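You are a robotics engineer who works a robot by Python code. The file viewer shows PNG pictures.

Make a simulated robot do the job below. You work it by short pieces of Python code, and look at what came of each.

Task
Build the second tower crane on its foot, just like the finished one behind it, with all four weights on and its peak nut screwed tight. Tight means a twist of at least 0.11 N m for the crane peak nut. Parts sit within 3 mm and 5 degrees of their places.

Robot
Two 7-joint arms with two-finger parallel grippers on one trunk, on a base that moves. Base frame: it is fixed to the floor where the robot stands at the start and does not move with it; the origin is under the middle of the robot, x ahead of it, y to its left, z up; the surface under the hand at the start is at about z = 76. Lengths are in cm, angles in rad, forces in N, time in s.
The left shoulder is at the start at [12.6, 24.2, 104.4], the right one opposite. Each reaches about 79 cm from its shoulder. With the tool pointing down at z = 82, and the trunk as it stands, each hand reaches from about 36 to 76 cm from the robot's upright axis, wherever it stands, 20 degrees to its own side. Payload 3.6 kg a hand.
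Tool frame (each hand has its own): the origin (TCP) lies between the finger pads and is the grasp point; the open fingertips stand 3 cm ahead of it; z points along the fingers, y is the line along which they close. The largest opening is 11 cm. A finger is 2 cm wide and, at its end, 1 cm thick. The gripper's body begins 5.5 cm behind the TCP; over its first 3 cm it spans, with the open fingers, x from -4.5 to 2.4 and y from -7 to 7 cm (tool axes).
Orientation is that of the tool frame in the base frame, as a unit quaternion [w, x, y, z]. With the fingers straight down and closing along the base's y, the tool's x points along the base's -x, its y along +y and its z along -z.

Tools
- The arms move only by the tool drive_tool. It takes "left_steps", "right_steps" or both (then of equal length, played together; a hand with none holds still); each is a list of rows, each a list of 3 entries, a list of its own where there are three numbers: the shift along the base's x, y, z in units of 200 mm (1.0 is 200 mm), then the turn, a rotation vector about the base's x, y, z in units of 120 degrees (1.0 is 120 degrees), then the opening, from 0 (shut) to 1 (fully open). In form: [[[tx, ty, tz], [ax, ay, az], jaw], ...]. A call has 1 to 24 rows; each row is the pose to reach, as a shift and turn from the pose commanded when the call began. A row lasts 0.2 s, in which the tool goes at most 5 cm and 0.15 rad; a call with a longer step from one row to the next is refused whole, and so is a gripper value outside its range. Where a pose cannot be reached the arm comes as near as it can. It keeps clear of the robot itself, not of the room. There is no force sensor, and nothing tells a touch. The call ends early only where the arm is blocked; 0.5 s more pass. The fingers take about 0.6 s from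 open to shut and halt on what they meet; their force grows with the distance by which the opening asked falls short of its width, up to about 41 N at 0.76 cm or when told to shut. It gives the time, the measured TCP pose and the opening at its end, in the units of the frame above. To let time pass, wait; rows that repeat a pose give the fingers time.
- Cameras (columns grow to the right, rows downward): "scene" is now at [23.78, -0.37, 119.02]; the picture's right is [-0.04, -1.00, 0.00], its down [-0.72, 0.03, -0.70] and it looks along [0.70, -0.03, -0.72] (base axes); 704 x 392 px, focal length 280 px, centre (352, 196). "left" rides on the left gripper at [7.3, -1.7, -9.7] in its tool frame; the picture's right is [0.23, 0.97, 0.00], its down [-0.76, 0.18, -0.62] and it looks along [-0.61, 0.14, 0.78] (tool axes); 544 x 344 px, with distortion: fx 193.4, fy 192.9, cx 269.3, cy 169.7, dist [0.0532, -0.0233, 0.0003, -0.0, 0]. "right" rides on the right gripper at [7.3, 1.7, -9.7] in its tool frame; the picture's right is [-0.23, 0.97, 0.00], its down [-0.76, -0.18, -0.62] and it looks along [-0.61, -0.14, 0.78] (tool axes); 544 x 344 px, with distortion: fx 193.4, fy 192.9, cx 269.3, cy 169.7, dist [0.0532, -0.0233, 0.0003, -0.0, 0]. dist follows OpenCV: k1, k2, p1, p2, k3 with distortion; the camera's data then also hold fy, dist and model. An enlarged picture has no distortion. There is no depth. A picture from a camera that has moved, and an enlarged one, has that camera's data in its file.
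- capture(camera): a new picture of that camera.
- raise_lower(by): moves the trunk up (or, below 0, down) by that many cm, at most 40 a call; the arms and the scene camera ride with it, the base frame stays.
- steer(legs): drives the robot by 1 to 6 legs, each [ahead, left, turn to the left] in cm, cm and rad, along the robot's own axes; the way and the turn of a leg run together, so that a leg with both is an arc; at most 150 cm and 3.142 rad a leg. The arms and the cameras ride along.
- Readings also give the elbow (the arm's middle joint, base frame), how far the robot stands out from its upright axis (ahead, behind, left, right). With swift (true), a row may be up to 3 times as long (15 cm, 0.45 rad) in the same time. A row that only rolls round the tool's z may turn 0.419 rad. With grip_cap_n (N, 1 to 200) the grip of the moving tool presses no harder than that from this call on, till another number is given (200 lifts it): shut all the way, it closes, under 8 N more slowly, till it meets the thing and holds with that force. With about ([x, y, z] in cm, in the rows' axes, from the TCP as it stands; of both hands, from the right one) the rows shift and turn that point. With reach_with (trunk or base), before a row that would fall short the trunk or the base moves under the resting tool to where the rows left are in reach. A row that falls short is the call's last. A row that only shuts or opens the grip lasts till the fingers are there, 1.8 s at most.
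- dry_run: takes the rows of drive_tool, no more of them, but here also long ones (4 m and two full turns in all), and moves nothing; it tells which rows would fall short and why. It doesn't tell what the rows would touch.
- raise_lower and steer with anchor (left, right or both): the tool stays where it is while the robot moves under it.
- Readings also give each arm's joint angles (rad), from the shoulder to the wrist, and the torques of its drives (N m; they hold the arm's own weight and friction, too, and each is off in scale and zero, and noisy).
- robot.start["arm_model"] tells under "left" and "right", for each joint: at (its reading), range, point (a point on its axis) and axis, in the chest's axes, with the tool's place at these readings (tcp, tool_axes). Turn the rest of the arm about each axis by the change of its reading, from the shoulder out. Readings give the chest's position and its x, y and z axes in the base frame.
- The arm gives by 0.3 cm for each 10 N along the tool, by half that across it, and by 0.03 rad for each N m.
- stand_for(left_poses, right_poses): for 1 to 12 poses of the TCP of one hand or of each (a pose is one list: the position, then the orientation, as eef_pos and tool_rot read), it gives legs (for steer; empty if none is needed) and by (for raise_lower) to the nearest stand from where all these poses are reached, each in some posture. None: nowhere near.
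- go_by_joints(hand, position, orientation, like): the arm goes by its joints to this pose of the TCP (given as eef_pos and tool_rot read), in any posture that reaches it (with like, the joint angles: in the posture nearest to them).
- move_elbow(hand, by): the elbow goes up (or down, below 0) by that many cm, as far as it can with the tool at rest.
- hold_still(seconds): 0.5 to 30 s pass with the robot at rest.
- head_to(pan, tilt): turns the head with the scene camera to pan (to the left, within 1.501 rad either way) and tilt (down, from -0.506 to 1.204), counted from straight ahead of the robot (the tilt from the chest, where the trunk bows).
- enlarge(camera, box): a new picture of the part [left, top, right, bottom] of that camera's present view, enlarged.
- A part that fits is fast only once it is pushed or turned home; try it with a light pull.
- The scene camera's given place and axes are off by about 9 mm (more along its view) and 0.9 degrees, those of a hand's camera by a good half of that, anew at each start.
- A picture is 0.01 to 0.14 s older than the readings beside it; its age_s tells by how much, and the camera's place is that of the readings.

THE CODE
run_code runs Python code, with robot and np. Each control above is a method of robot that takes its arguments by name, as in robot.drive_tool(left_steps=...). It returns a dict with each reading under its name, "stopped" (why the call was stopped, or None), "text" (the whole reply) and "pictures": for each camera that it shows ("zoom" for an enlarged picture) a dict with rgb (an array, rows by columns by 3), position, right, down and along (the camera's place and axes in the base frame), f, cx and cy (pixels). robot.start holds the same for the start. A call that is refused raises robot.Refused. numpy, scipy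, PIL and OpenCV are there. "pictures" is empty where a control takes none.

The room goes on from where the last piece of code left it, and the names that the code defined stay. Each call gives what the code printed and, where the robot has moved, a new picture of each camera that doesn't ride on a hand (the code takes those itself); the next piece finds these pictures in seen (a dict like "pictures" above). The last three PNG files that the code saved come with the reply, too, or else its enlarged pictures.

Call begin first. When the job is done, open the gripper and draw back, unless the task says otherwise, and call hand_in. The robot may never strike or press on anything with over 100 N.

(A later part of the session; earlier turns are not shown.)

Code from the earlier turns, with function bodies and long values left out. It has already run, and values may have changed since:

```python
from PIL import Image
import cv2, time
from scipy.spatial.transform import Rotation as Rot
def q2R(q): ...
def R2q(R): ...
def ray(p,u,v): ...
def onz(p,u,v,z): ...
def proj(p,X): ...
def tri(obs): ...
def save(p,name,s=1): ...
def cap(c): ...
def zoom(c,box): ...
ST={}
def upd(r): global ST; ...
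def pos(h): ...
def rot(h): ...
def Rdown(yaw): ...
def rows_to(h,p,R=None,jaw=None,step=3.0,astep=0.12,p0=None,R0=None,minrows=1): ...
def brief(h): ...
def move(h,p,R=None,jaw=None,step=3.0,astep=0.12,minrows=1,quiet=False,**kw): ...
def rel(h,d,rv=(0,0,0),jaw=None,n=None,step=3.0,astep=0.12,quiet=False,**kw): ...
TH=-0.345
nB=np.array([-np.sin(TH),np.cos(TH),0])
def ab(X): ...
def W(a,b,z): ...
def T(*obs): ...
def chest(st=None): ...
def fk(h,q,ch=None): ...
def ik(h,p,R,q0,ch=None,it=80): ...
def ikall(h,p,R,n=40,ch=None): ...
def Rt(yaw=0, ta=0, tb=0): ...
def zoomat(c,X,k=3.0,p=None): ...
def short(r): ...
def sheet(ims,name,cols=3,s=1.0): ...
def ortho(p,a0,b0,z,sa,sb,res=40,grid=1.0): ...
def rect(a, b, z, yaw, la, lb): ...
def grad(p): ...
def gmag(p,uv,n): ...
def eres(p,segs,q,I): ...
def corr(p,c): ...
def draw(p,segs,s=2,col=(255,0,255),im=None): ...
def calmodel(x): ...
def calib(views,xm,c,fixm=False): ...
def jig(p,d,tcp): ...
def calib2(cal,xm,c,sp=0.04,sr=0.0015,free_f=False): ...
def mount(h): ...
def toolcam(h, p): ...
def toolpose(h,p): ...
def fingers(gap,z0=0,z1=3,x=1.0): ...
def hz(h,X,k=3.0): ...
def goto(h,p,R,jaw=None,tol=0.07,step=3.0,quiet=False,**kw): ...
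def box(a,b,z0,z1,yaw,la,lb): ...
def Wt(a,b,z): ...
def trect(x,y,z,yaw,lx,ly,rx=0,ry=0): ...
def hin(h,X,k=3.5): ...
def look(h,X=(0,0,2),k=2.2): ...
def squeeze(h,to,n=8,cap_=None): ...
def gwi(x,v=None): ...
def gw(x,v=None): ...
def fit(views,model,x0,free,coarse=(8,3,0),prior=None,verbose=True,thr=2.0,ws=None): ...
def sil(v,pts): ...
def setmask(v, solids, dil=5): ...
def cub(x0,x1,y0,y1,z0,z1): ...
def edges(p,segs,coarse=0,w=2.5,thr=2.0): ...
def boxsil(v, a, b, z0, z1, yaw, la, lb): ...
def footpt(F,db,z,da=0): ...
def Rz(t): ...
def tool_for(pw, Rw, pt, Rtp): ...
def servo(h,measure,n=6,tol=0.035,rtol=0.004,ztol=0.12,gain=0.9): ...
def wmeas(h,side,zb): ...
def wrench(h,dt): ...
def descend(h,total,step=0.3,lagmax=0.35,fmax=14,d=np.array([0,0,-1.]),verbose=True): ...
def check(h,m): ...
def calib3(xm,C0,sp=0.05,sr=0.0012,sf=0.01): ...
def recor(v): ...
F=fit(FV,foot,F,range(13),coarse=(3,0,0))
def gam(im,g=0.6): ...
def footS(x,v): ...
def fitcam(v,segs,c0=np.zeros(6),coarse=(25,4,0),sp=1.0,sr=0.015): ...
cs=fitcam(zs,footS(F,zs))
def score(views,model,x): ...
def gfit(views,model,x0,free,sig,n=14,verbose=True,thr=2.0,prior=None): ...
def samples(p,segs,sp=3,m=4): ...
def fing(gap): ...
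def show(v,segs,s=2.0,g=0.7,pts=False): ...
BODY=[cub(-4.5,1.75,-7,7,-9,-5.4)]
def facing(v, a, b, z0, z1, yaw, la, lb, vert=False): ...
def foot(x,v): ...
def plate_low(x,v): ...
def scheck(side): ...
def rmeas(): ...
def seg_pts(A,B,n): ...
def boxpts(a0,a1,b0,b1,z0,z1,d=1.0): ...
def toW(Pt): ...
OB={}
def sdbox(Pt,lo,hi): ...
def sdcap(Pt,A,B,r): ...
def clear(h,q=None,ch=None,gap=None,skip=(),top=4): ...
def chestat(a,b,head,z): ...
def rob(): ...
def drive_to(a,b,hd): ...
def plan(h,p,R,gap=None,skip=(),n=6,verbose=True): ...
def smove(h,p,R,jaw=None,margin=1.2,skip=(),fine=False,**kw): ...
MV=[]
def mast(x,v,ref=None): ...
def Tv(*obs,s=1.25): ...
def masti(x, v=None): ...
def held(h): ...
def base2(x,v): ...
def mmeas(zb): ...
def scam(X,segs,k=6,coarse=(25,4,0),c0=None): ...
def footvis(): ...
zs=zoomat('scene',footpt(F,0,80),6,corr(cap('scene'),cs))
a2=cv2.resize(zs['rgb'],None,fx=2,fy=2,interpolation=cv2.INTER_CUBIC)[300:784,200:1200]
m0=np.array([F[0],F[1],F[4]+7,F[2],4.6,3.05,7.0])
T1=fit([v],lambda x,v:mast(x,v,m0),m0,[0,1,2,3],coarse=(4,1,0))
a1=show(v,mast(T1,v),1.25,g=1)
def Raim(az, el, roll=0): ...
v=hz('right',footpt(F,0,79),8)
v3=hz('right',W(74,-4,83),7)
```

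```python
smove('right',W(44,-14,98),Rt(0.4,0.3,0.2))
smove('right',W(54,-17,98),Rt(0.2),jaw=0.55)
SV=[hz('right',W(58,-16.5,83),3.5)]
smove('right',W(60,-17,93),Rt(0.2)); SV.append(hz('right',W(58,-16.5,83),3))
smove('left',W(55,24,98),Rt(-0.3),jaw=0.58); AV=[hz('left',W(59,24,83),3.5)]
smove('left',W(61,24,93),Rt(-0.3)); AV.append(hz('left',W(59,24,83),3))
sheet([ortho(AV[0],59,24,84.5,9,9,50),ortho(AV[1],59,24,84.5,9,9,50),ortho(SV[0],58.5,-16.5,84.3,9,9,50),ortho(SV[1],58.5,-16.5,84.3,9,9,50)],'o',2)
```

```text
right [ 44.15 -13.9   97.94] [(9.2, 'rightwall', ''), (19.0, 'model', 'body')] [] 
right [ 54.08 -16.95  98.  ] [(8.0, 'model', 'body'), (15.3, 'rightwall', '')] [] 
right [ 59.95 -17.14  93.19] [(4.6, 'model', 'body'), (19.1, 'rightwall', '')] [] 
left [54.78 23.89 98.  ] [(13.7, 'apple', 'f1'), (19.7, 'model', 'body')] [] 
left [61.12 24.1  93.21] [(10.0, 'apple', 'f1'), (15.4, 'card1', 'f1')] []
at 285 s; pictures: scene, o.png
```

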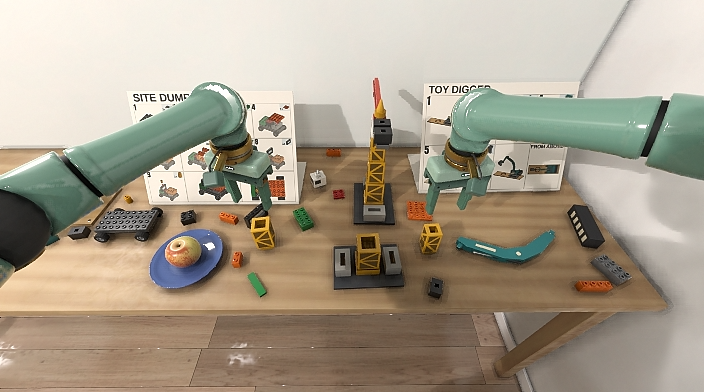

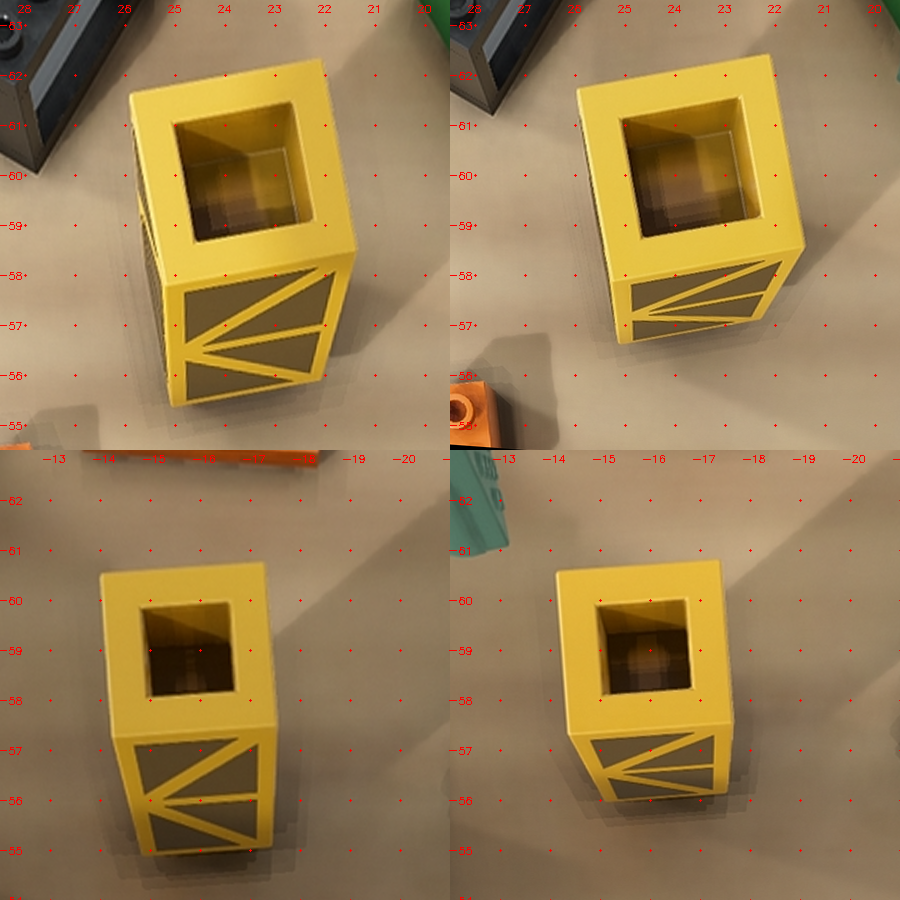

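```python
mA=np.array([60.1,23.65,84.5,0.18,3.9,2.4,7.0]); MA=fit(AV,lambda x,v:mast(x,v,mA),mA,[0,1,2,3,4,5],coarse=(2,1,0))
mS=np.array([59.05,-15.85,84.4,0.075,3.3,1.8,7.0]); MS=fit(SV,lambda x,v:mast(x,v,mS),mS,[0,1,2,3,4,5],coarse=(2,1,0))
smove('right',W(50,-20,100),Rt(0.2))
smove('left',W(MA[0],MA[1],89),Rt(MA[3]),fine=True)
v=hz('left',W(MA[0],MA[1],83),3); m=fit([v],lambda x,v:mast(x,v,mA),MA,[0,1,3],coarse=(4,1,0)); a1=show(v,mast(m,v),1.25,g=1)
assert np.linalg.norm(m[:2]-MA[:2])<0.3
smove('left',W((m[0]+MA[0])/2,(m[1]+MA[1])/2,84.1),Rt(MA[3]),fine=True,step=1.2)
squeeze('left',4.4,5); squeeze('left',3.45,6); print(pos('left'))
assert 3.7<ST['left_finger_gap']<4.1
smove('left',W(59,23,92),Rt(MA[3]),step=1.5)
vi=hin('left',[0,0,2],3)
IM=gfit([vi],masti,[-0.05,-0.05,-0.35,0,0,0,3.9,2.4,7.0],[0,1,2,3,7],[.05,.03,.05,.005,.02],n=6)
sheet([a1,show(vi,masti(IM),1.25,g=1)],'o',2)
```

```text
fit [60.338 23.651 83.988  0.179  4.041  2.482  7.   ] n 580 med 0.29
fit [ 59.16  -15.855  84.004   0.073   3.351   1.808   7.   ] n 461 med 0.24
right [ 49.96 -20.17  99.87] [(11.1, 'rightwall', ''), (13.2, 'model', 'body')] [] 
left [60.47 23.67 89.08] [(8.2, 'apple', 'f1'), (14.5, 'card1', 'f2')] [] 
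fit [60.468 23.763 83.988  0.186  4.041  2.482  7.   ] n 366 med 0.33
left [60.31 23.72 84.14] [(7.6, 'apple', 'f1'), (12.1, 'card1', 'f2')] [] 
left pos [64.82  1.9  84.13] z [ 0.006 -0.003 -1.   ] y [ 0.169  0.986 -0.001] gap 4.34 t 293.5 stop None
left pos [64.78  1.89 84.17] z [ 0.004 -0.    -1.   ] y [0.169 0.986 0.   ] gap 3.93 t 294.9 stop None
[64.78  1.89 84.17]
left [58.97 23.01 91.96] [(11.1, 'apple', 'f1'), (17.4, 'card1', 'f2')] [] 
gfit [ 0.053 -0.072 -0.212 -0.01   2.411] scores [4.63 4.63 4.63 3.32 3.1  3.05]
at 297 s; pictures: scene, o.png
```

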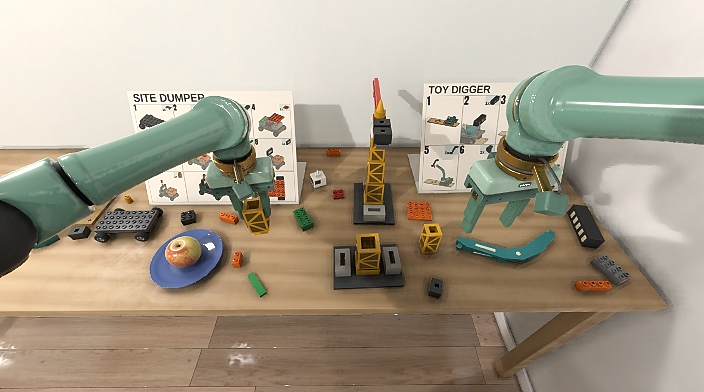

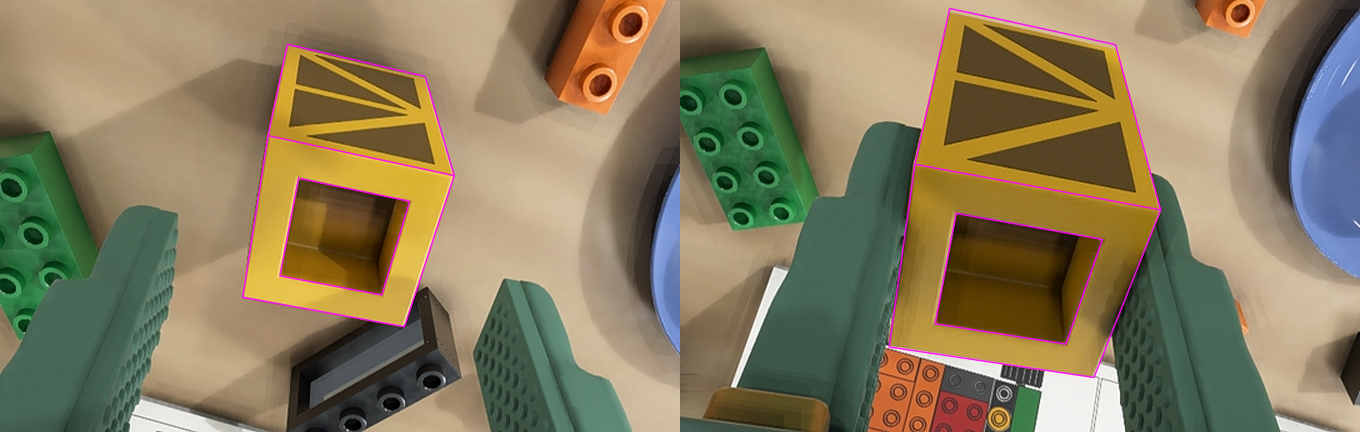

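```python
IM[6]=3.97; IM=gfit([vi],masti,IM,[0,1,2,3,7,8],[.05,.03,.05,.005,.02,.05],n=4)
smove('left',W(53,10,100),Rt(-np.pi/2+0.06))
smove('left',W(54.3,-4,98),Rt(-np.pi/2+0.06))
def held(h): 
    x=IM; return [cub(x[0]-x[6]/2,x[0]+x[6]/2,x[1]-x[6]/2,x[1]+x[6]/2,x[2],x[2]+x[8]+0.15)]
TG=np.array([F[0],F[1],F[4]+7,F[2],4.65,3.07,7.0])
def tmeas(h,side,hb,k=3.2,free=(0,1,2,3),verbose=False):
    def m():
        v=hz(h,W(TG[0],TG[1]+side*1.5,TG[2]),k); setmask(v,BODY+fing(IM[6])+held(h),3)
        f=gfit([v],lambda x,v:mast(x,v,TG),TG,free,[.05,.05,.05,.003,.02,.02,.05][:len(free)],n=4,verbose=verbose); v['f_']=f; print('  tgt',np.round(f[:4],3),end='')
        x=IM; return v,W(f[0],f[1],f[2]+hb),Rt(f[3]-side*np.pi/2),np.array([x[0],x[1],x[2]+x[8]]),Rz(x[3])
    return m
v0=tmeas('left',1,2.0,verbose=True)()[0]; TG[:4]=v0['f_'][:4]
p1,R1=tool_for(W(TG[0],TG[1],TG[2]+2.0),Rt(TG[3]-np.pi/2),np.array([IM[0],IM[1],IM[2]+IM[8]]),Rz(IM[3]))
smove('left',p1+[0,0,2.5],R1); smove('left',p1,R1,step=1)
v,e,rv=servo('left',tmeas('left',1,2.0),n=3,tol=0.06,rtol=0.007)
def towervis(): 
    t=rect(TG[0],TG[1],TG[2],TG[3],TG[4],TG[4]); b=rect(TG[0],TG[1],TG[2]-7,TG[3],TG[4],TG[4])
    return np.array([t[1],b[1],[t[1,0],b[1,0]],[t[1,1],b[1,1]]])
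zc=scam(W(TG[0],TG[1],TG[2]-1.5),np.concatenate([footvis(),towervis()]),coarse=(12,4,0))
im=draw(zc,np.concatenate([footvis(),towervis()]),2.5); im=draw(zc,np.concatenate([box(TG[0],TG[1],TG[2]+2,TG[2]+9,TG[3],3.97,3.97),box(TG[0],TG[1],TG[2]+0.7,TG[2]+2,TG[3],3,3)]),2.5,(0,255,255),im)
Image.fromarray(im[0:980,400:1400]).save('a.png')
sheet([show(w,mast(w['f_'],w,TG),1.25,pts=True) for w in(v0,v)],'o',2)
```

```text
gfit [-0.07  -0.05  -0.049 -0.005  2.445  6.815] scores [5.12 5.11 5.07 5.07]
left [ 53.04   9.92 100.24] [(8.9, 'model', 'body'), (25.7, 'apple', 'upper')] [] 
left [54.24 -3.95 97.85] [(3.2, 'model', 'body'), (28.1, 'apple', 'upper')] [] 
gfit [54.452 -0.885 85.828  0.059] scores [5.3  5.3  5.28 5.26]
  tgt [54.452 -0.885 85.828  0.059]left [54.45 -0.62 97.16] [(2.8, 'model', 'body'), (25.9, 'apple', 'upper')] [] 
left [54.58 -0.93 94.52] [(2.7, 'model', 'body'), (25.1, 'apple', 'upper')] [] 
  tgt [54.373 -0.842 85.884  0.059] err [-0.23  0.22  0.12] rot [-0.0056  0.0037 -0.0002]
  tgt [54.308 -0.914 85.67   0.059] err [-0.02 -0.06 -0.33] rot [-0.0015 -0.0088 -0.0004]
  tgt [54.206 -0.931 85.454  0.062] err [ 0.03 -0.01 -0.02] rot [ 0.0014 -0.0017  0.0016]
cam [-0.1776 -0.51   -0.1503  0.0035 -0.0078 -0.0047] 672 0.38
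at 305 s; pictures: scene, a.png, o.png
```

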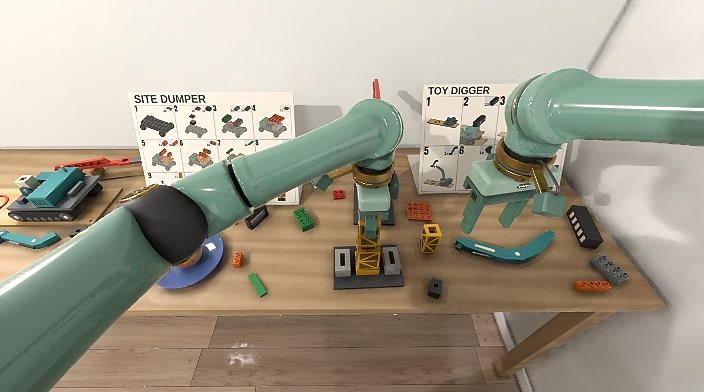

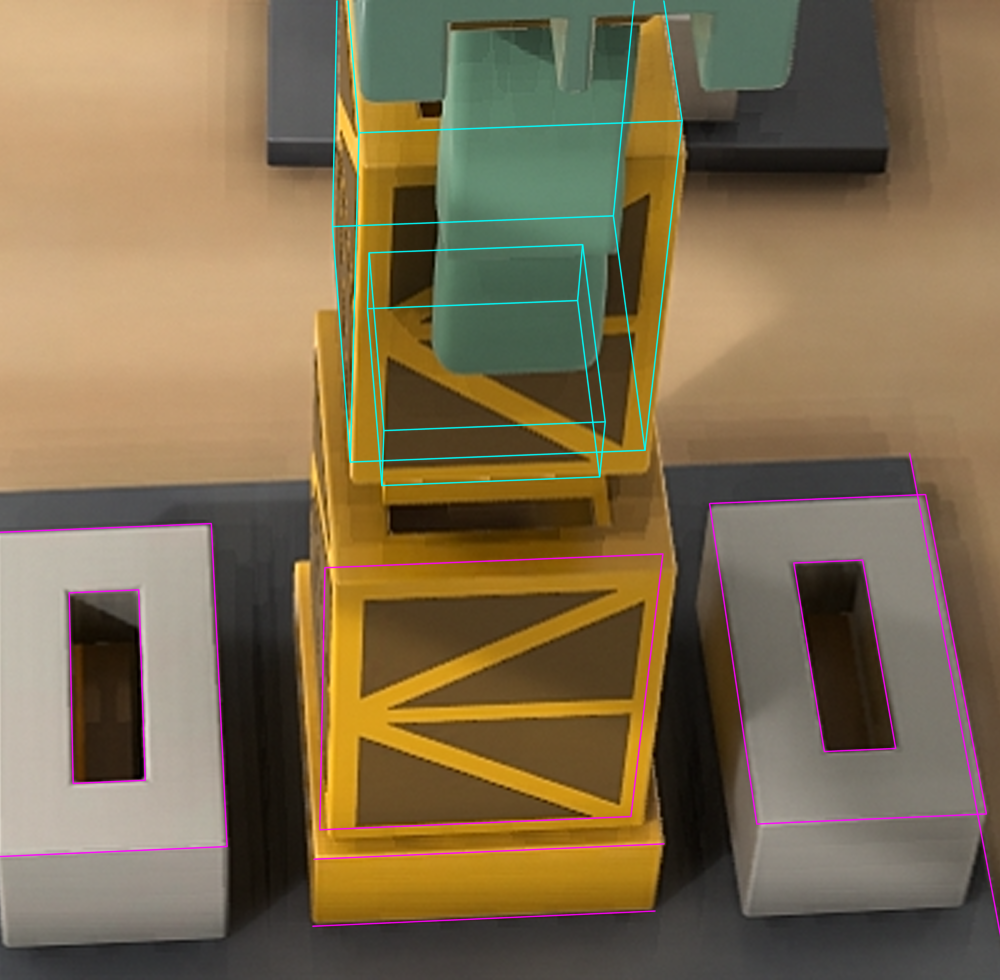

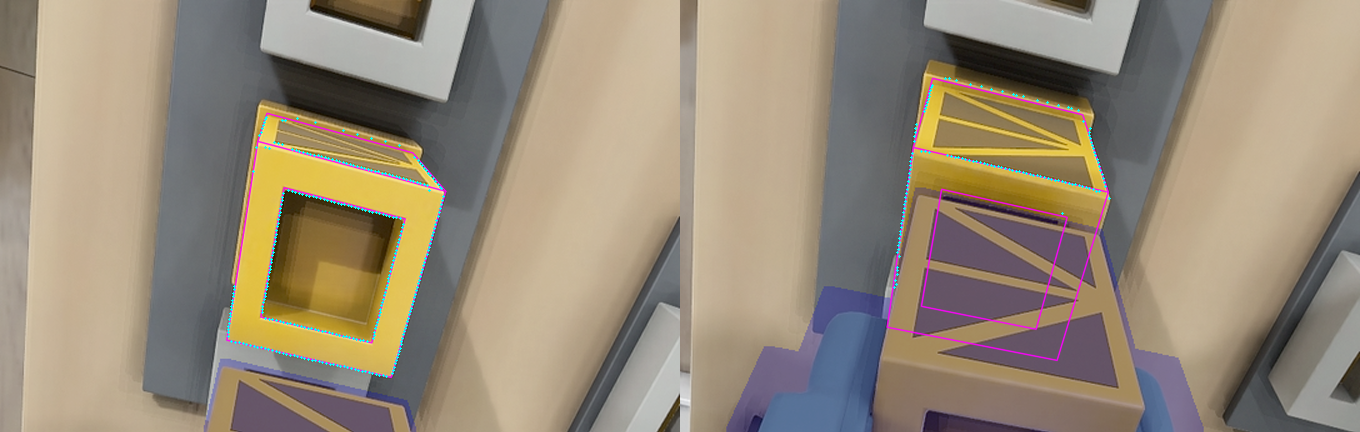

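```python
rel('left',W(0.02,-0.1,-0.1),n=2)
descend('left',2.3,0.25,lagmax=0.4)
zs=zoomat('scene',W(TG[0],TG[1],86),6,corr(cap('scene'),cs)); save(zs,'o',1.5)
```

```text
left pos [ 50.76 -19.1   94.24] z [-0.002 -0.004 -1.   ] y [ 0.958 -0.287 -0.001] gap 3.93 t 305.3 stop None
cmd 0.25 lag -0.07 pos [54.27 -0.97 93.92] side [ 0.04 -0.17] F [0. 0. 0.] gap 3.93
cmd 0.50 lag -0.04 pos [54.36 -0.93 93.7 ] side [ 0.13 -0.12] F [ 1. -2.  0.] gap 3.93
cmd 0.75 lag -0.10 pos [54.43 -0.86 93.39] side [ 0.2  -0.06] F [ 3. -3. -1.] gap 3.93
cmd 1.00 lag -0.19 pos [54.43 -0.92 93.05] side [ 0.2  -0.11] F [-1.  1.  2.] gap 3.93
cmd 1.25 lag -0.12 pos [54.42 -0.67 92.87] side [0.2  0.13] F [ 3. -3. -1.] gap 3.93
cmd 1.50 lag -0.11 pos [54.36 -1.06 92.63] side [ 0.13 -0.25] F [ 1. -2.  0.] gap 3.93
cmd 1.75 lag 0.06 pos [54.33 -0.93 92.55] side [ 0.1  -0.12] F [-0. -0. -0.] gap 3.93
cmd 2.00 lag 0.17 pos [54.31 -0.79 92.41] side [0.08 0.02] F [ 0. -2. -6.] gap 3.93
cmd 2.25 lag 0.42 pos [54.3  -0.79 92.41] side [0.07 0.01] F [ 1. -4. -9.] gap 3.93
at 311 s; pictures: scene, o.png
```

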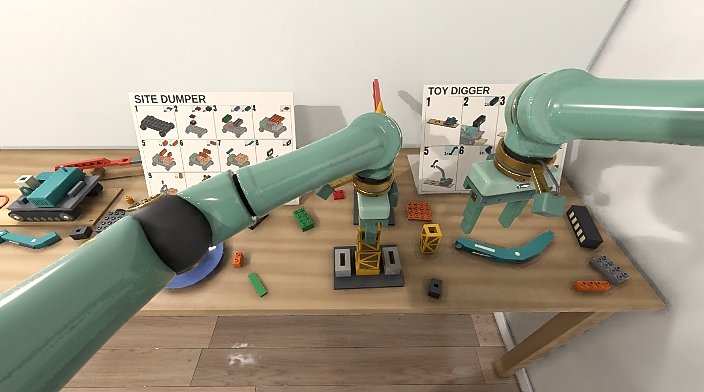

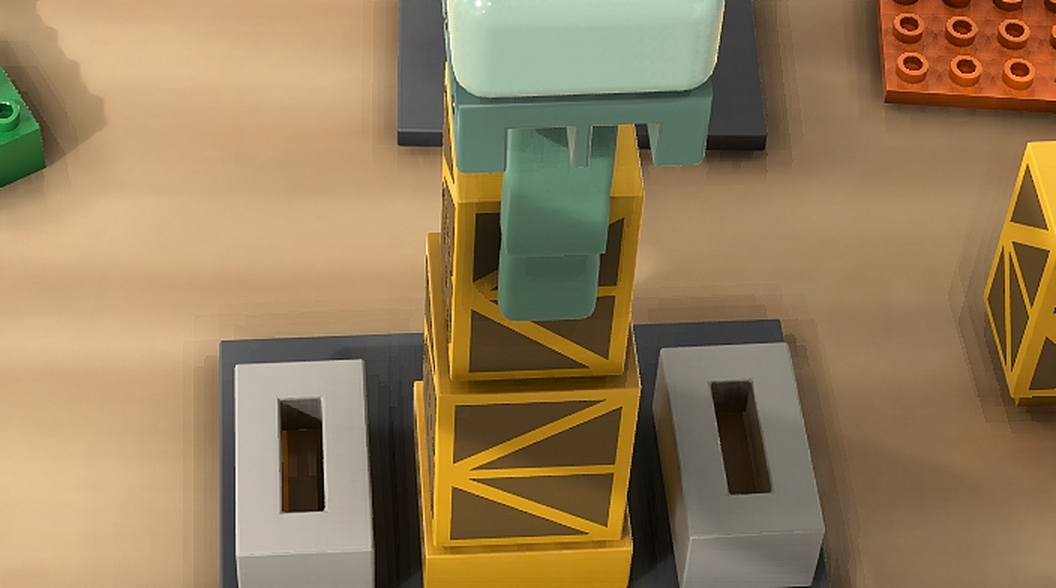

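```python
rel('left',[0,0,0.35],n=2)
squeeze('left',5.8,4)
rel('left',[0,0,8],step=2)
tg=np.array([F[0],F[1]+0.05,92.7,F[2],3.97,2.44,6.9])
v=hz('left',W(*tg[:3]),3.2); T2=gfit([v],lambda x,v:mast(x,v,tg),tg,[0,1,2,3],[.05,.05,.1,.003],n=4); a0=show(v,mast(T2,v,tg),1.25,g=1)
smove('left',W(48,22,104),Rt(-0.5))
OB['tower']=toW(boxpts(52,56.6,-3.3,1.3,76,92.8))
smove('right',W(MS[0],MS[1],96),Rt(MS[3]),jaw=0.5)
smove('right',W(MS[0],MS[1],89),Rt(MS[3]),fine=True)
v=hz('right',W(MS[0],MS[1],83),3); m=fit([v],lambda x,v:mast(x,v,mS),MS,[0,1,3],coarse=(4,1,0)); a1=show(v,mast(m,v),1.25,g=1)
assert np.linalg.norm(m[:2]-MS[:2])<0.3
smove('right',W((m[0]+MS[0])/2,(m[1]+MS[1])/2,84.1),Rt(MS[3]),fine=True,step=1.2)
squeeze('right',3.8,5); squeeze('right',2.85,6); print(pos('right'))
assert 3.1<ST['right_finger_gap']<3.5
smove('right',W(58,-17,92),Rt(MS[3]),step=1.5)
vi=hin('right',[0,0,2],3)
IM=gfit([vi],masti,[-0.05,-0.1,0.0,0,0,0,3.33,1.8,6.9],[0,1,2,3,7,8],[.05,.03,.05,.005,.02,.05],n=6)
sheet([a0,a1,show(vi,masti(IM),1.25,g=1)],'o',2)
```

```text
left pos [ 50.85 -19.14  92.41] z [-0.002 -0.004 -1.   ] y [ 0.958 -0.287 -0.001] gap 3.93 t 312.3 stop None
left pos [ 50.81 -19.08  92.39] z [ 0.005 -0.004 -1.   ] y [ 0.957 -0.29   0.006] gap 5.83 t 313.6 stop None
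left pos [ 50.82 -19.13 100.34] z [ 0.005 -0.004 -1.   ] y [ 0.957 -0.29   0.006] gap 5.83 t 314.9 stop None
gfit [54.345 -0.918 92.325  0.065] scores [5.05 5.05 5.05 2.89]
left [ 47.91  22.03 103.87] [(20.4, 'apple', 'f1'), (22.4, 'model', 'body')] [] 
right [ 59.15 -15.84  96.03] [(3.8, 'model', 'body'), (8.6, 'tower', 'f1')] [] 
right [ 59.13 -15.83  88.86] [(3.7, 'model', 'body'), (6.7, 'tower', 'body')] [] 
fit [ 59.1   -15.889  84.004   0.072   3.351   1.808   7.   ] n 303 med 0.26
right [ 59.06 -15.83  84.14] [(5.1, 'model', 'wrist'), (6.6, 'tower', 'body')] [] 
right pos [ 50.28 -35.13  84.26] z [ 0.002 -0.002 -1.   ] y [ 0.269  0.963 -0.002] gap 3.76 t 326.2 stop None
right pos [ 50.26 -35.11  84.22] z [-0.001 -0.004 -1.   ] y [ 0.266  0.964 -0.004] gap 3.3 t 327.6 stop None
[ 50.26 -35.11  84.22]
right [ 57.87 -16.99  91.96] [(5.2, 'model', 'body'), (8.9, 'tower', 'body')] [] 
gfit [-0.057 -0.135  0.068  0.011  1.824  6.605] scores [4.35 4.21 4.21 4.21 4.21 4.21]
at 329 s; pictures: scene, o.png
```

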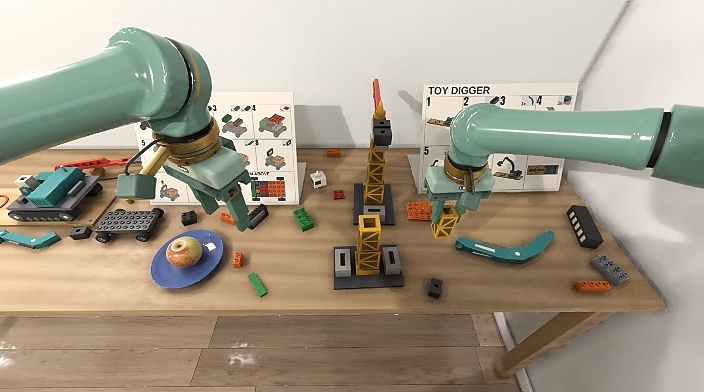

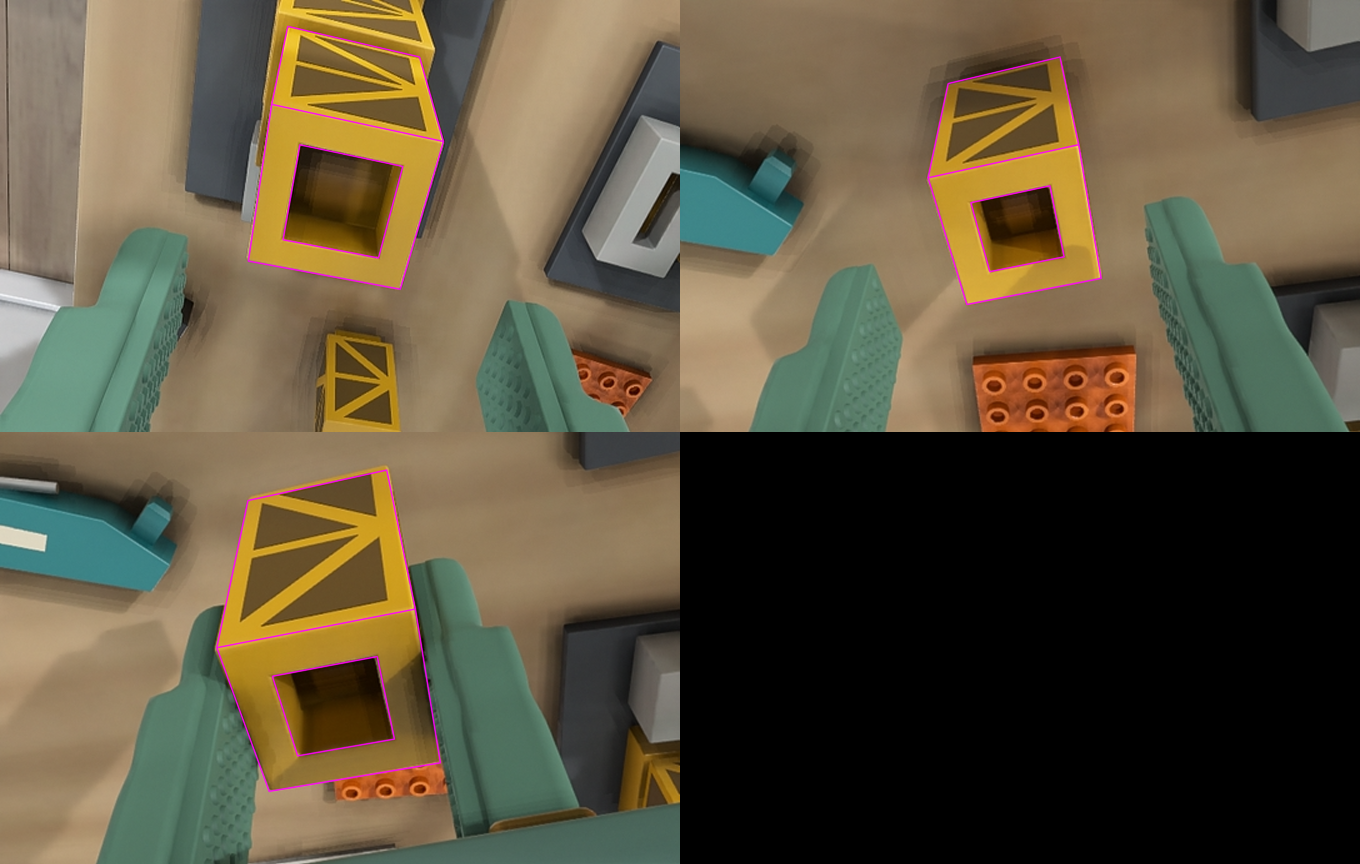

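```python
IM[8]=6.8
smove('right',W(52,-17,104),Rt(MS[3]+0.4))
smove('right',W(52,-12,105),Rt(np.pi/2+0.06))
smove('right',W(54.3,2,105),Rt(np.pi/2+0.06))
TG=np.array([54.4,-0.95,92.35,0.062,3.97,2.44,6.8])
v0=tmeas('right',-1,2.0,verbose=True)()[0]; TG[:4]=v0['f_'][:4]
p1,R1=tool_for(W(TG[0],TG[1],TG[2]+2.2),Rt(TG[3]+np.pi/2),np.array([IM[0],IM[1],IM[2]+IM[8]]),Rz(IM[3]))
smove('right',p1+[0,0,2.5],R1); smove('right',p1,R1,step=1)
v,e,rv=servo('right',tmeas('right',-1,2.2,free=(0,1,3)),n=3,tol=0.06,rtol=0.007)
def towervis(n=2):
    S=[]
    for k,(w,z) in enumerate([(4.65,F[4]+6.8),(3.98,F[4]+13.6),(3.33,F[4]+20.4)][:n]):
        t=rect(F[0],F[1],z,F[2],w,w); b=rect(F[0],F[1],z-6.8,F[2],w,w); S+=[t[1],[t[1,0],b[1,0]],[t[1,1],b[1,1]]]
    return np.array(S)
zc=scam(W(F[0],F[1],91),towervis(2),coarse=(12,4,0))
im=draw(zc,towervis(2),2.5); im=draw(zc,np.concatenate([box(F[0],F[1],F[4]+15.8,F[4]+22.6,F[2],3.33,3.33),box(F[0],F[1],F[4]+14.4,F[4]+15.8,F[2],2.35,2.35)]),2.5,(0,255,255),im)
Image.fromarray(im[0:980,400:1400]).save('a.png')
sheet([show(w,mast(w['f_'],w,TG),1.25,pts=True) for w in(v0,v)],'o',2)
```

```text
right [ 52.06 -17.03 103.9 ] [(11.9, 'model', 'body'), (13.2, 'tower', 'f1')] [] 
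right [ 52.04 -11.88 105.07] [(8.1, 'model', 'body'), (11.8, 'tower', 'f2')] [] 
right [ 54.26   2.06 105.  ] [(6.5, 'model', 'body'), (9.2, 'tower', 'f1')] [] 
gfit [54.38  -0.937 92.409  0.058] scores [5.94 5.93 5.93 5.93]
  tgt [54.38  -0.937 92.409  0.058]right [ 54.21  -0.99 103.78] [(5.3, 'model', 'body'), (8.1, 'tower', 'f1')] [] 
right [ 54.47  -1.05 101.7 ] [(3.7, 'model', 'body'), (5.8, 'tower', 'f1')] [] 
  tgt [54.376 -0.87  92.409  0.057] err [-0.09  0.18 -0.28] rot [-0.0001  0.0022 -0.0049]
  tgt [54.331 -0.931 92.409  0.059] err [0.03 0.01 0.03] rot [ 0.0049 -0.0019  0.0021]
cam [-0.0811 -0.7983  0.4065  0.0003 -0.0085 -0.0046] 168 0.25
at 337 s; pictures: scene, a.png, o.png
```

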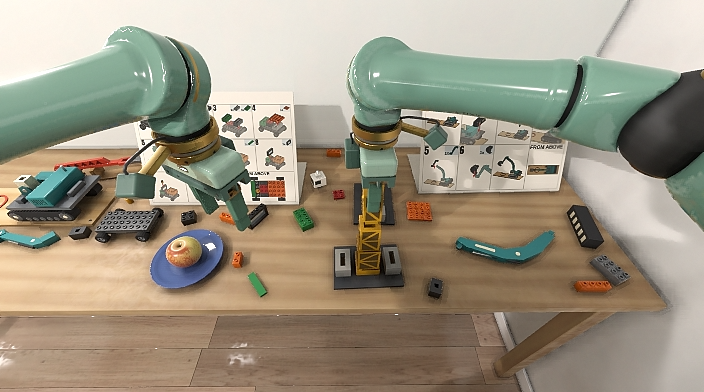

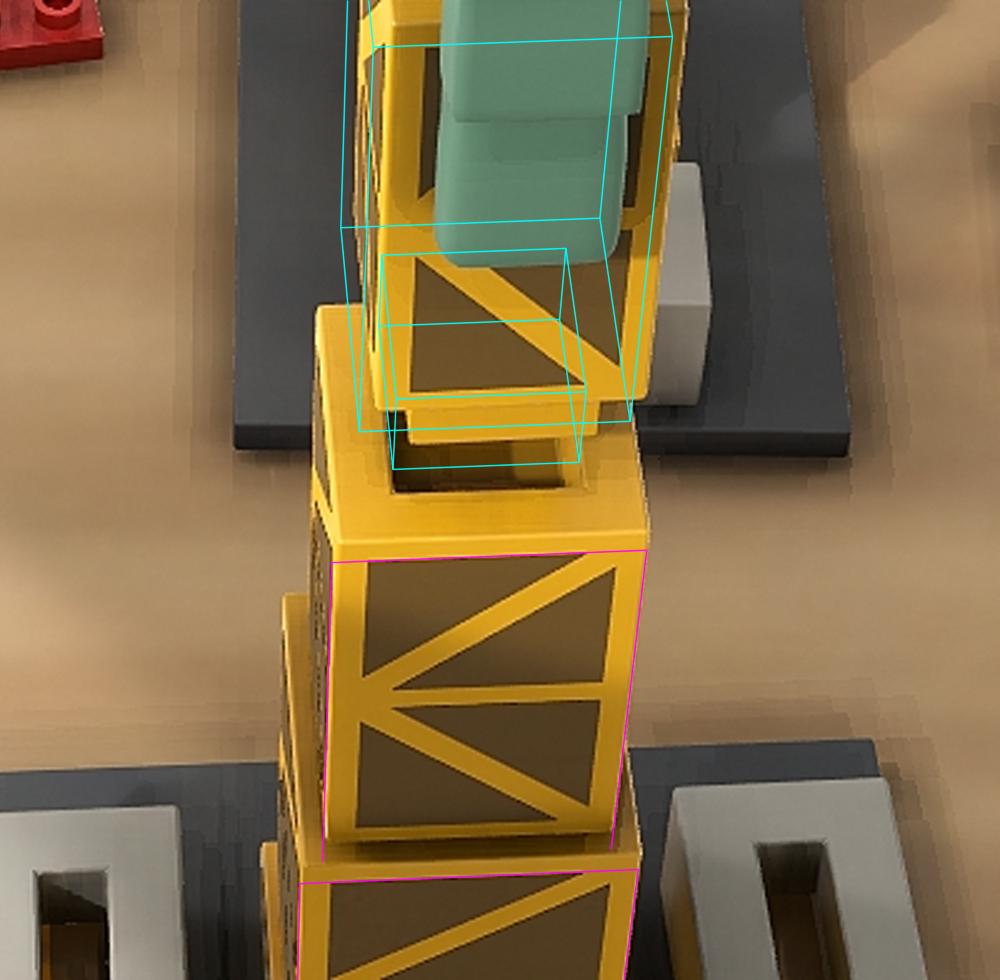

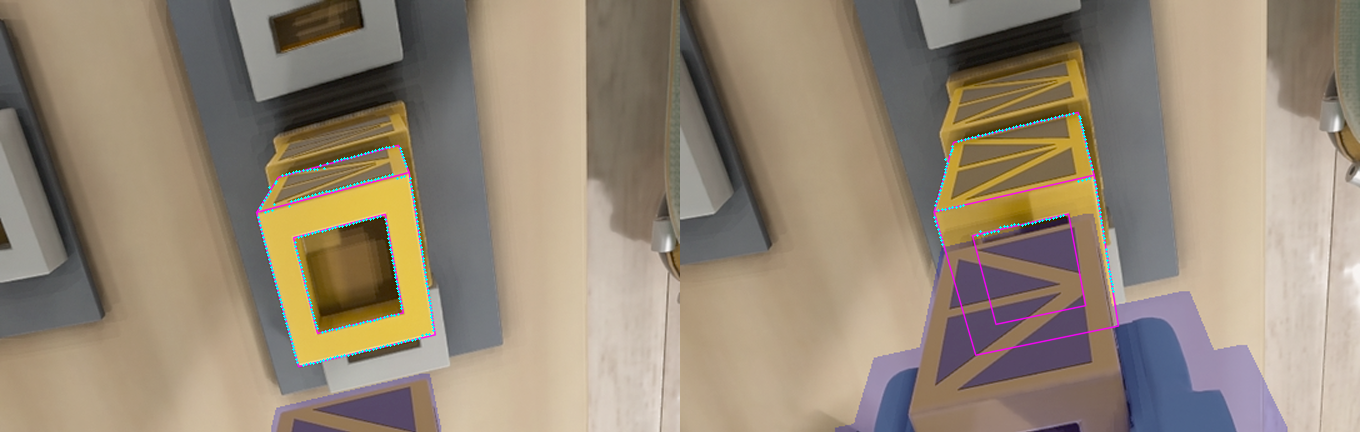

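```python
rel('right',W(0.02,0.18,-0.5),n=2)
v=check('right',tmeas('right',-1,1.7,free=(0,1,3)))
zs=zoomat('scene',W(TG[0],TG[1],93),8,corr(cap('scene'),cs)); save(zs,'o',1.5)
```

```text
right pos [ 50.94 -19.01 100.89] z [-0.001 -0.006 -1.   ] y [-0.961  0.276 -0.001] gap 3.3 t 337.7 stop None
  tgt [54.345 -0.968 92.409  0.059] err [ 0.03 -0.18  0.16]
at 338 s; pictures: scene, o.png
```

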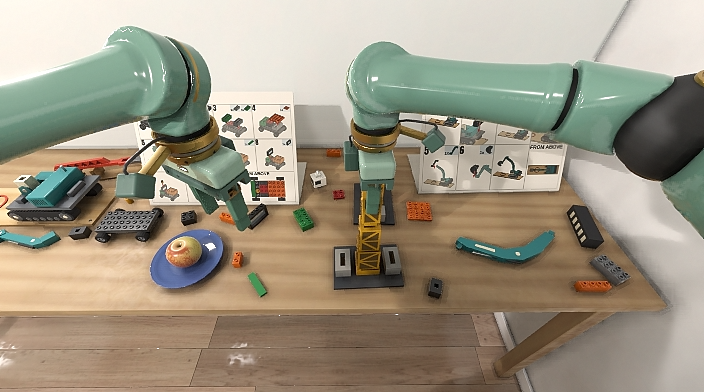

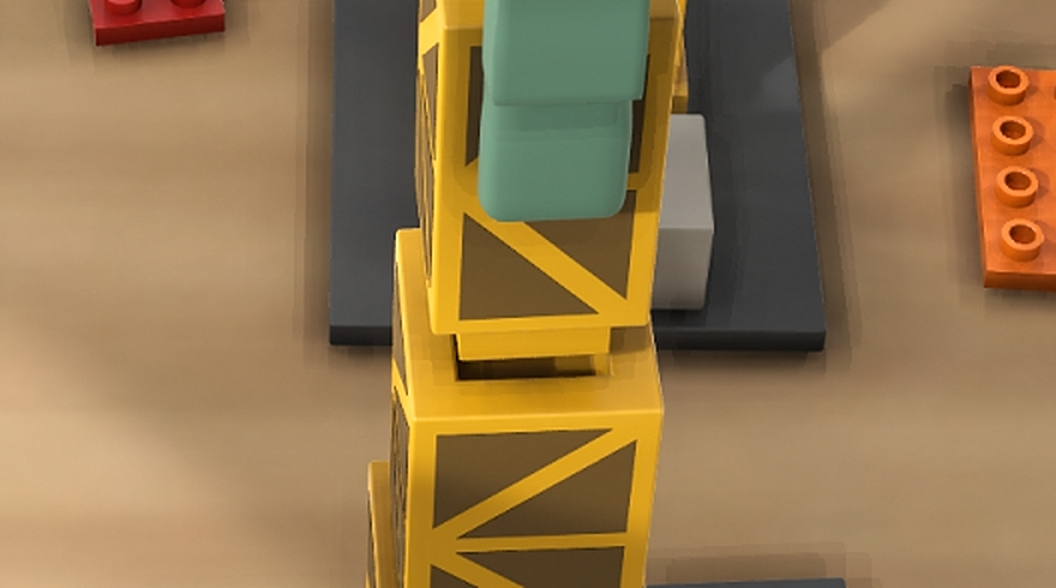

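```python
descend('right',2.2,0.25,lagmax=0.33,fmax=8)
zs=zoomat('scene',W(TG[0],TG[1],93),6,corr(cap('scene'),cs)); save(zs,'o',1.5)
```

```text
cmd 0.25 lag 0.01 pos [ 54.38  -0.89 100.65] side [ 0.01 -0.23] F [0. 0. 0.] gap 3.3
cmd 0.50 lag -0.05 pos [ 54.25  -0.69 100.34] side [-0.12 -0.03] F [-1. -0. -1.] gap 3.3
cmd 0.75 lag 0.04 pos [ 54.28  -0.79 100.18] side [-0.09 -0.13] F [ 1.  1. -1.] gap 3.3
cmd 1.00 lag -0.07 pos [54.27 -0.65 99.82] side [-0.1   0.02] F [-1. -0. -0.] gap 3.3
cmd 1.25 lag 0.04 pos [54.27 -0.79 99.68] side [-0.1  -0.13] F [ 1.  2. -2.] gap 3.3
cmd 1.50 lag -0.02 pos [54.18 -0.7  99.37] side [-0.19 -0.04] F [ 2.  2. -1.] gap 3.3
cmd 1.75 lag -0.03 pos [54.36 -0.62 99.11] side [-0.    0.04] F [-0.  1. -1.] gap 3.3
cmd 2.00 lag 0.20 pos [54.33 -0.6  99.09] side [-0.03  0.06] F [-2.  1. -5.] gap 3.3
cmd 2.20 lag 0.36 pos [54.3  -0.71 99.05] side [-0.07 -0.05] F [-1.  0. -8.] gap 3.3
at 344 s; pictures: scene, o.png
```

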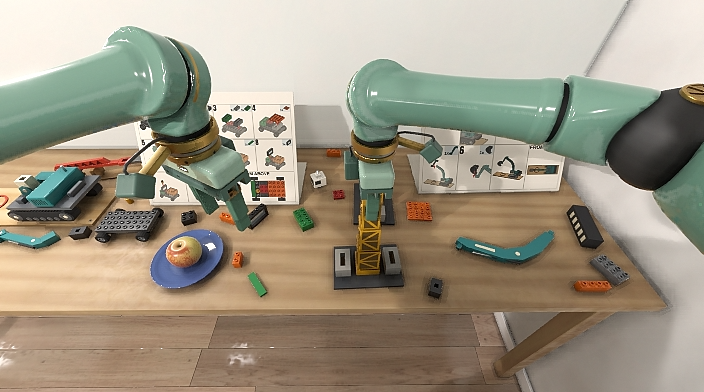

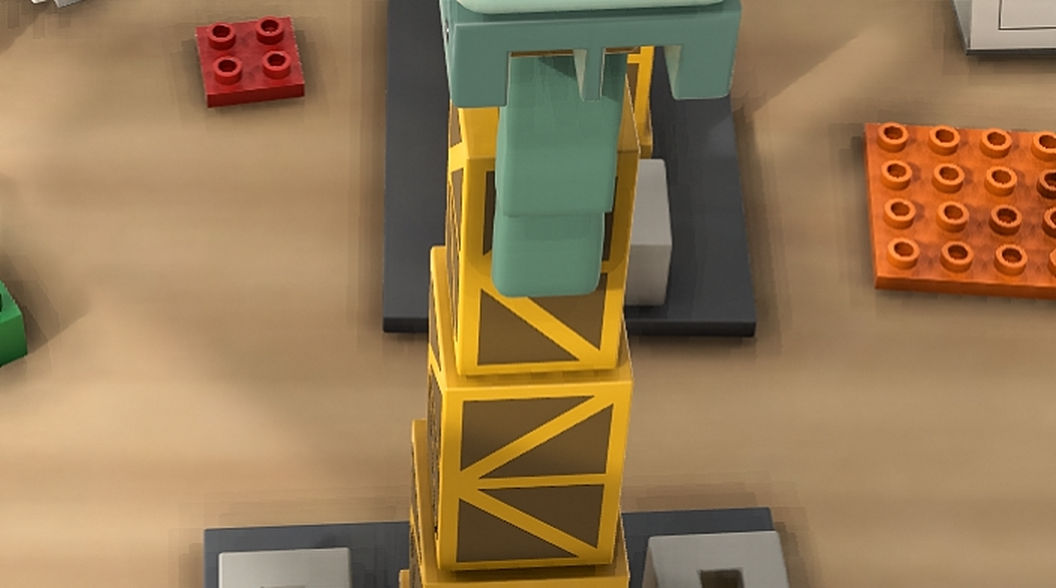

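```python
rel('right',[0,0,0.3],n=2)
squeeze('right',5.2,4)
rel('right',[0,0,8],step=2)
tg=np.array([F[0],F[1]+0.05,99.2,F[2],3.33,1.82,6.8])
v=hz('right',W(*tg[:3]),3.2); T3=gfit([v],lambda x,v:mast(x,v,tg),tg,[0,1,2,3],[.05,.05,.1,.003],n=4); a0=show(v,mast(T3,v,tg),1.25,g=1)
OB['tower']=toW(boxpts(52,56.6,-3.3,1.3,76,99.3))
smove('right',W(46,-14,112),Rt(0.3))
def cab(x,v):
    a,b,z,yaw,la,lb=x[:6]; return rect(a,b,z,yaw,la,lb)
for z in (80.3,80.8): 
    CB=fit(MV[:2],cab,[81.6,12.75,z,0.44,3.5,3.85],range(6),coarse=(3,1,0))
sheet([a0,show(MV[0],cab(CB,0),1.25,g=1),show(MV[1],cab(CB,0),1.25,g=1)],'o',2)
def Rgr(yaw,lean): return Rt(yaw)@Rot.from_euler('y',lean).as_matrix()  # lean>0: wrist leans away from the camera side
for st in [(18.6,4.4,-0.45,119.7),(14,6,-0.45,119.7),(16,8,-0.3,119.7)]:
    ch=chestat(*st)
    for lean in (0.25,0.35,0.45):
        R=Rgr(0.44-np.pi/2,lean)
        q,e=ik('left',W(81.6,12.75,81),R,[1.7,0.6,-1.9,1.2,2.1,-1.4,0.2],ch); print(st,lean,np.round(q,2),round(e,4),ab(-R[:,2]),clear('left',q,ch,5.0,top=3))
```

```text
right pos [ 50.87 -19.01  99.05] z [ 0.005 -0.004 -1.   ] y [-0.962  0.273 -0.006] gap 3.3 t 344.2 stop None
right pos [ 50.92 -19.04  99.05] z [-0.006 -0.002 -1.   ] y [-0.962  0.275  0.005] gap 5.2 t 345.6 stop None
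right pos [ 50.93 -19.08 106.99] z [-0.004 -0.001 -1.   ] y [-0.962  0.275  0.004] gap 5.2 t 346.8 stop None
code14:36: RuntimeWarning: invalid value encountered in divide
  e=proj(p,segs.reshape(-1,3)).reshape(-1,2,2); d=e[:,1]-e[:,0]; d/=np.linalg.norm(d,axis=1)[:,None]
gfit [54.516 -0.808 99.063  0.069] scores [4.44 4.44 4.44 2.74]
right [ 45.74 -13.88 112.01] [(13.4, 'tower', 'f1'), (15.0, 'rightwall', '')] [] 
fit [81.532 12.596 80.846  0.445  3.449  3.989] n 170 med 0.14
fit [81.532 12.596 80.843  0.444  3.449  3.989] n 169 med 0.14
(18.6, 4.4, -0.45, 119.7) 0.25 [ 1.56  0.63 -2.04  1.1   2.1  -1.5   0.24] 0.0 [ 0.11 -0.22  0.97] [(0.7, 'card1', 'cam'), (5.1, 'model', 'wrist'), (8.7, 'backwall', '')]
(18.6, 4.4, -0.45, 119.7) 0.35 [ 1.55  0.55 -2.07  0.99  2.18 -1.61  0.25] 0.0001 [ 0.15 -0.31  0.94] [(1.1, 'card1', 'cam'), (3.6, 'model', 'wrist'), (8.3, 'backwall', '')]
(18.6, 4.4, -0.45, 119.7) 0.45 [ 1.53  0.46 -2.1   0.86  2.25 -1.73  0.26] 0.0 [ 0.19 -0.39  0.9 ] [(1.3, 'card1', 'cam'), (2.2, 'model', 'wrist'), (7.7, 'backwall', '')]
(14, 6, -0.45, 119.7) 0.25 [ 1.48  0.43 -1.98  0.65  2.21 -1.58  0.02] 0.0 [ 0.11 -0.22  0.97] [(0.7, 'card1', 'cam'), (5.1, 'model', 'wrist'), (8.7, 'backwall', '')]
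(14, 6, -0.45, 119.7) 0.35 [ 1.43  0.27 -2.    0.35  2.29 -1.72 -0.04] 0.0001 [ 0.15 -0.31  0.94] [(1.1, 'card1', 'cam'), (3.6, 'model', 'wrist'), (8.3, 'backwall', '')]
(14, 6, -0.45, 119.7) 0.45 [ 1.42  0.33 -1.85  0.5   2.15 -1.86  0.12] 0.0456 [ 0.19 -0.39  0.9 ] [(2.3, 'card1', 'cam'), (2.7, 'model', 'wrist'), (9.4, 'backwall', '')]
(16, 8, -0.3, 119.7) 0.25 [ 1.41  0.09 -1.81  0.32  2.1  -1.69 -0.04] 0.0273 [ 0.11 -0.22  0.97] [(1.3, 'card1', 'cam'), (5.4, 'model', 'wrist'), (9.4, 'backwall', '')]
(16, 8, -0.3, 119.7) 0.35 [ 1.34  0.14 -1.42  0.45  1.75 -1.92  0.14] 0.0712 [ 0.15 -0.31  0.94] [(2.1, 'card1', 'flange'), (4.4, 'model', 'wrist'), (10.3, 'backwall', '')]
(16, 8, -0.3, 119.7) 0.45 [ 1.3   0.11 -1.19  0.45  1.52 -2.09  0.2 ] 0.1294 [ 0.19 -0.39  0.9 ] [(1.2, 'card1', 'f2'), (3.6, 'model', 'wrist'), (10.3, 'backwall', '')]
at 350 s; pictures: scene, o.png
```

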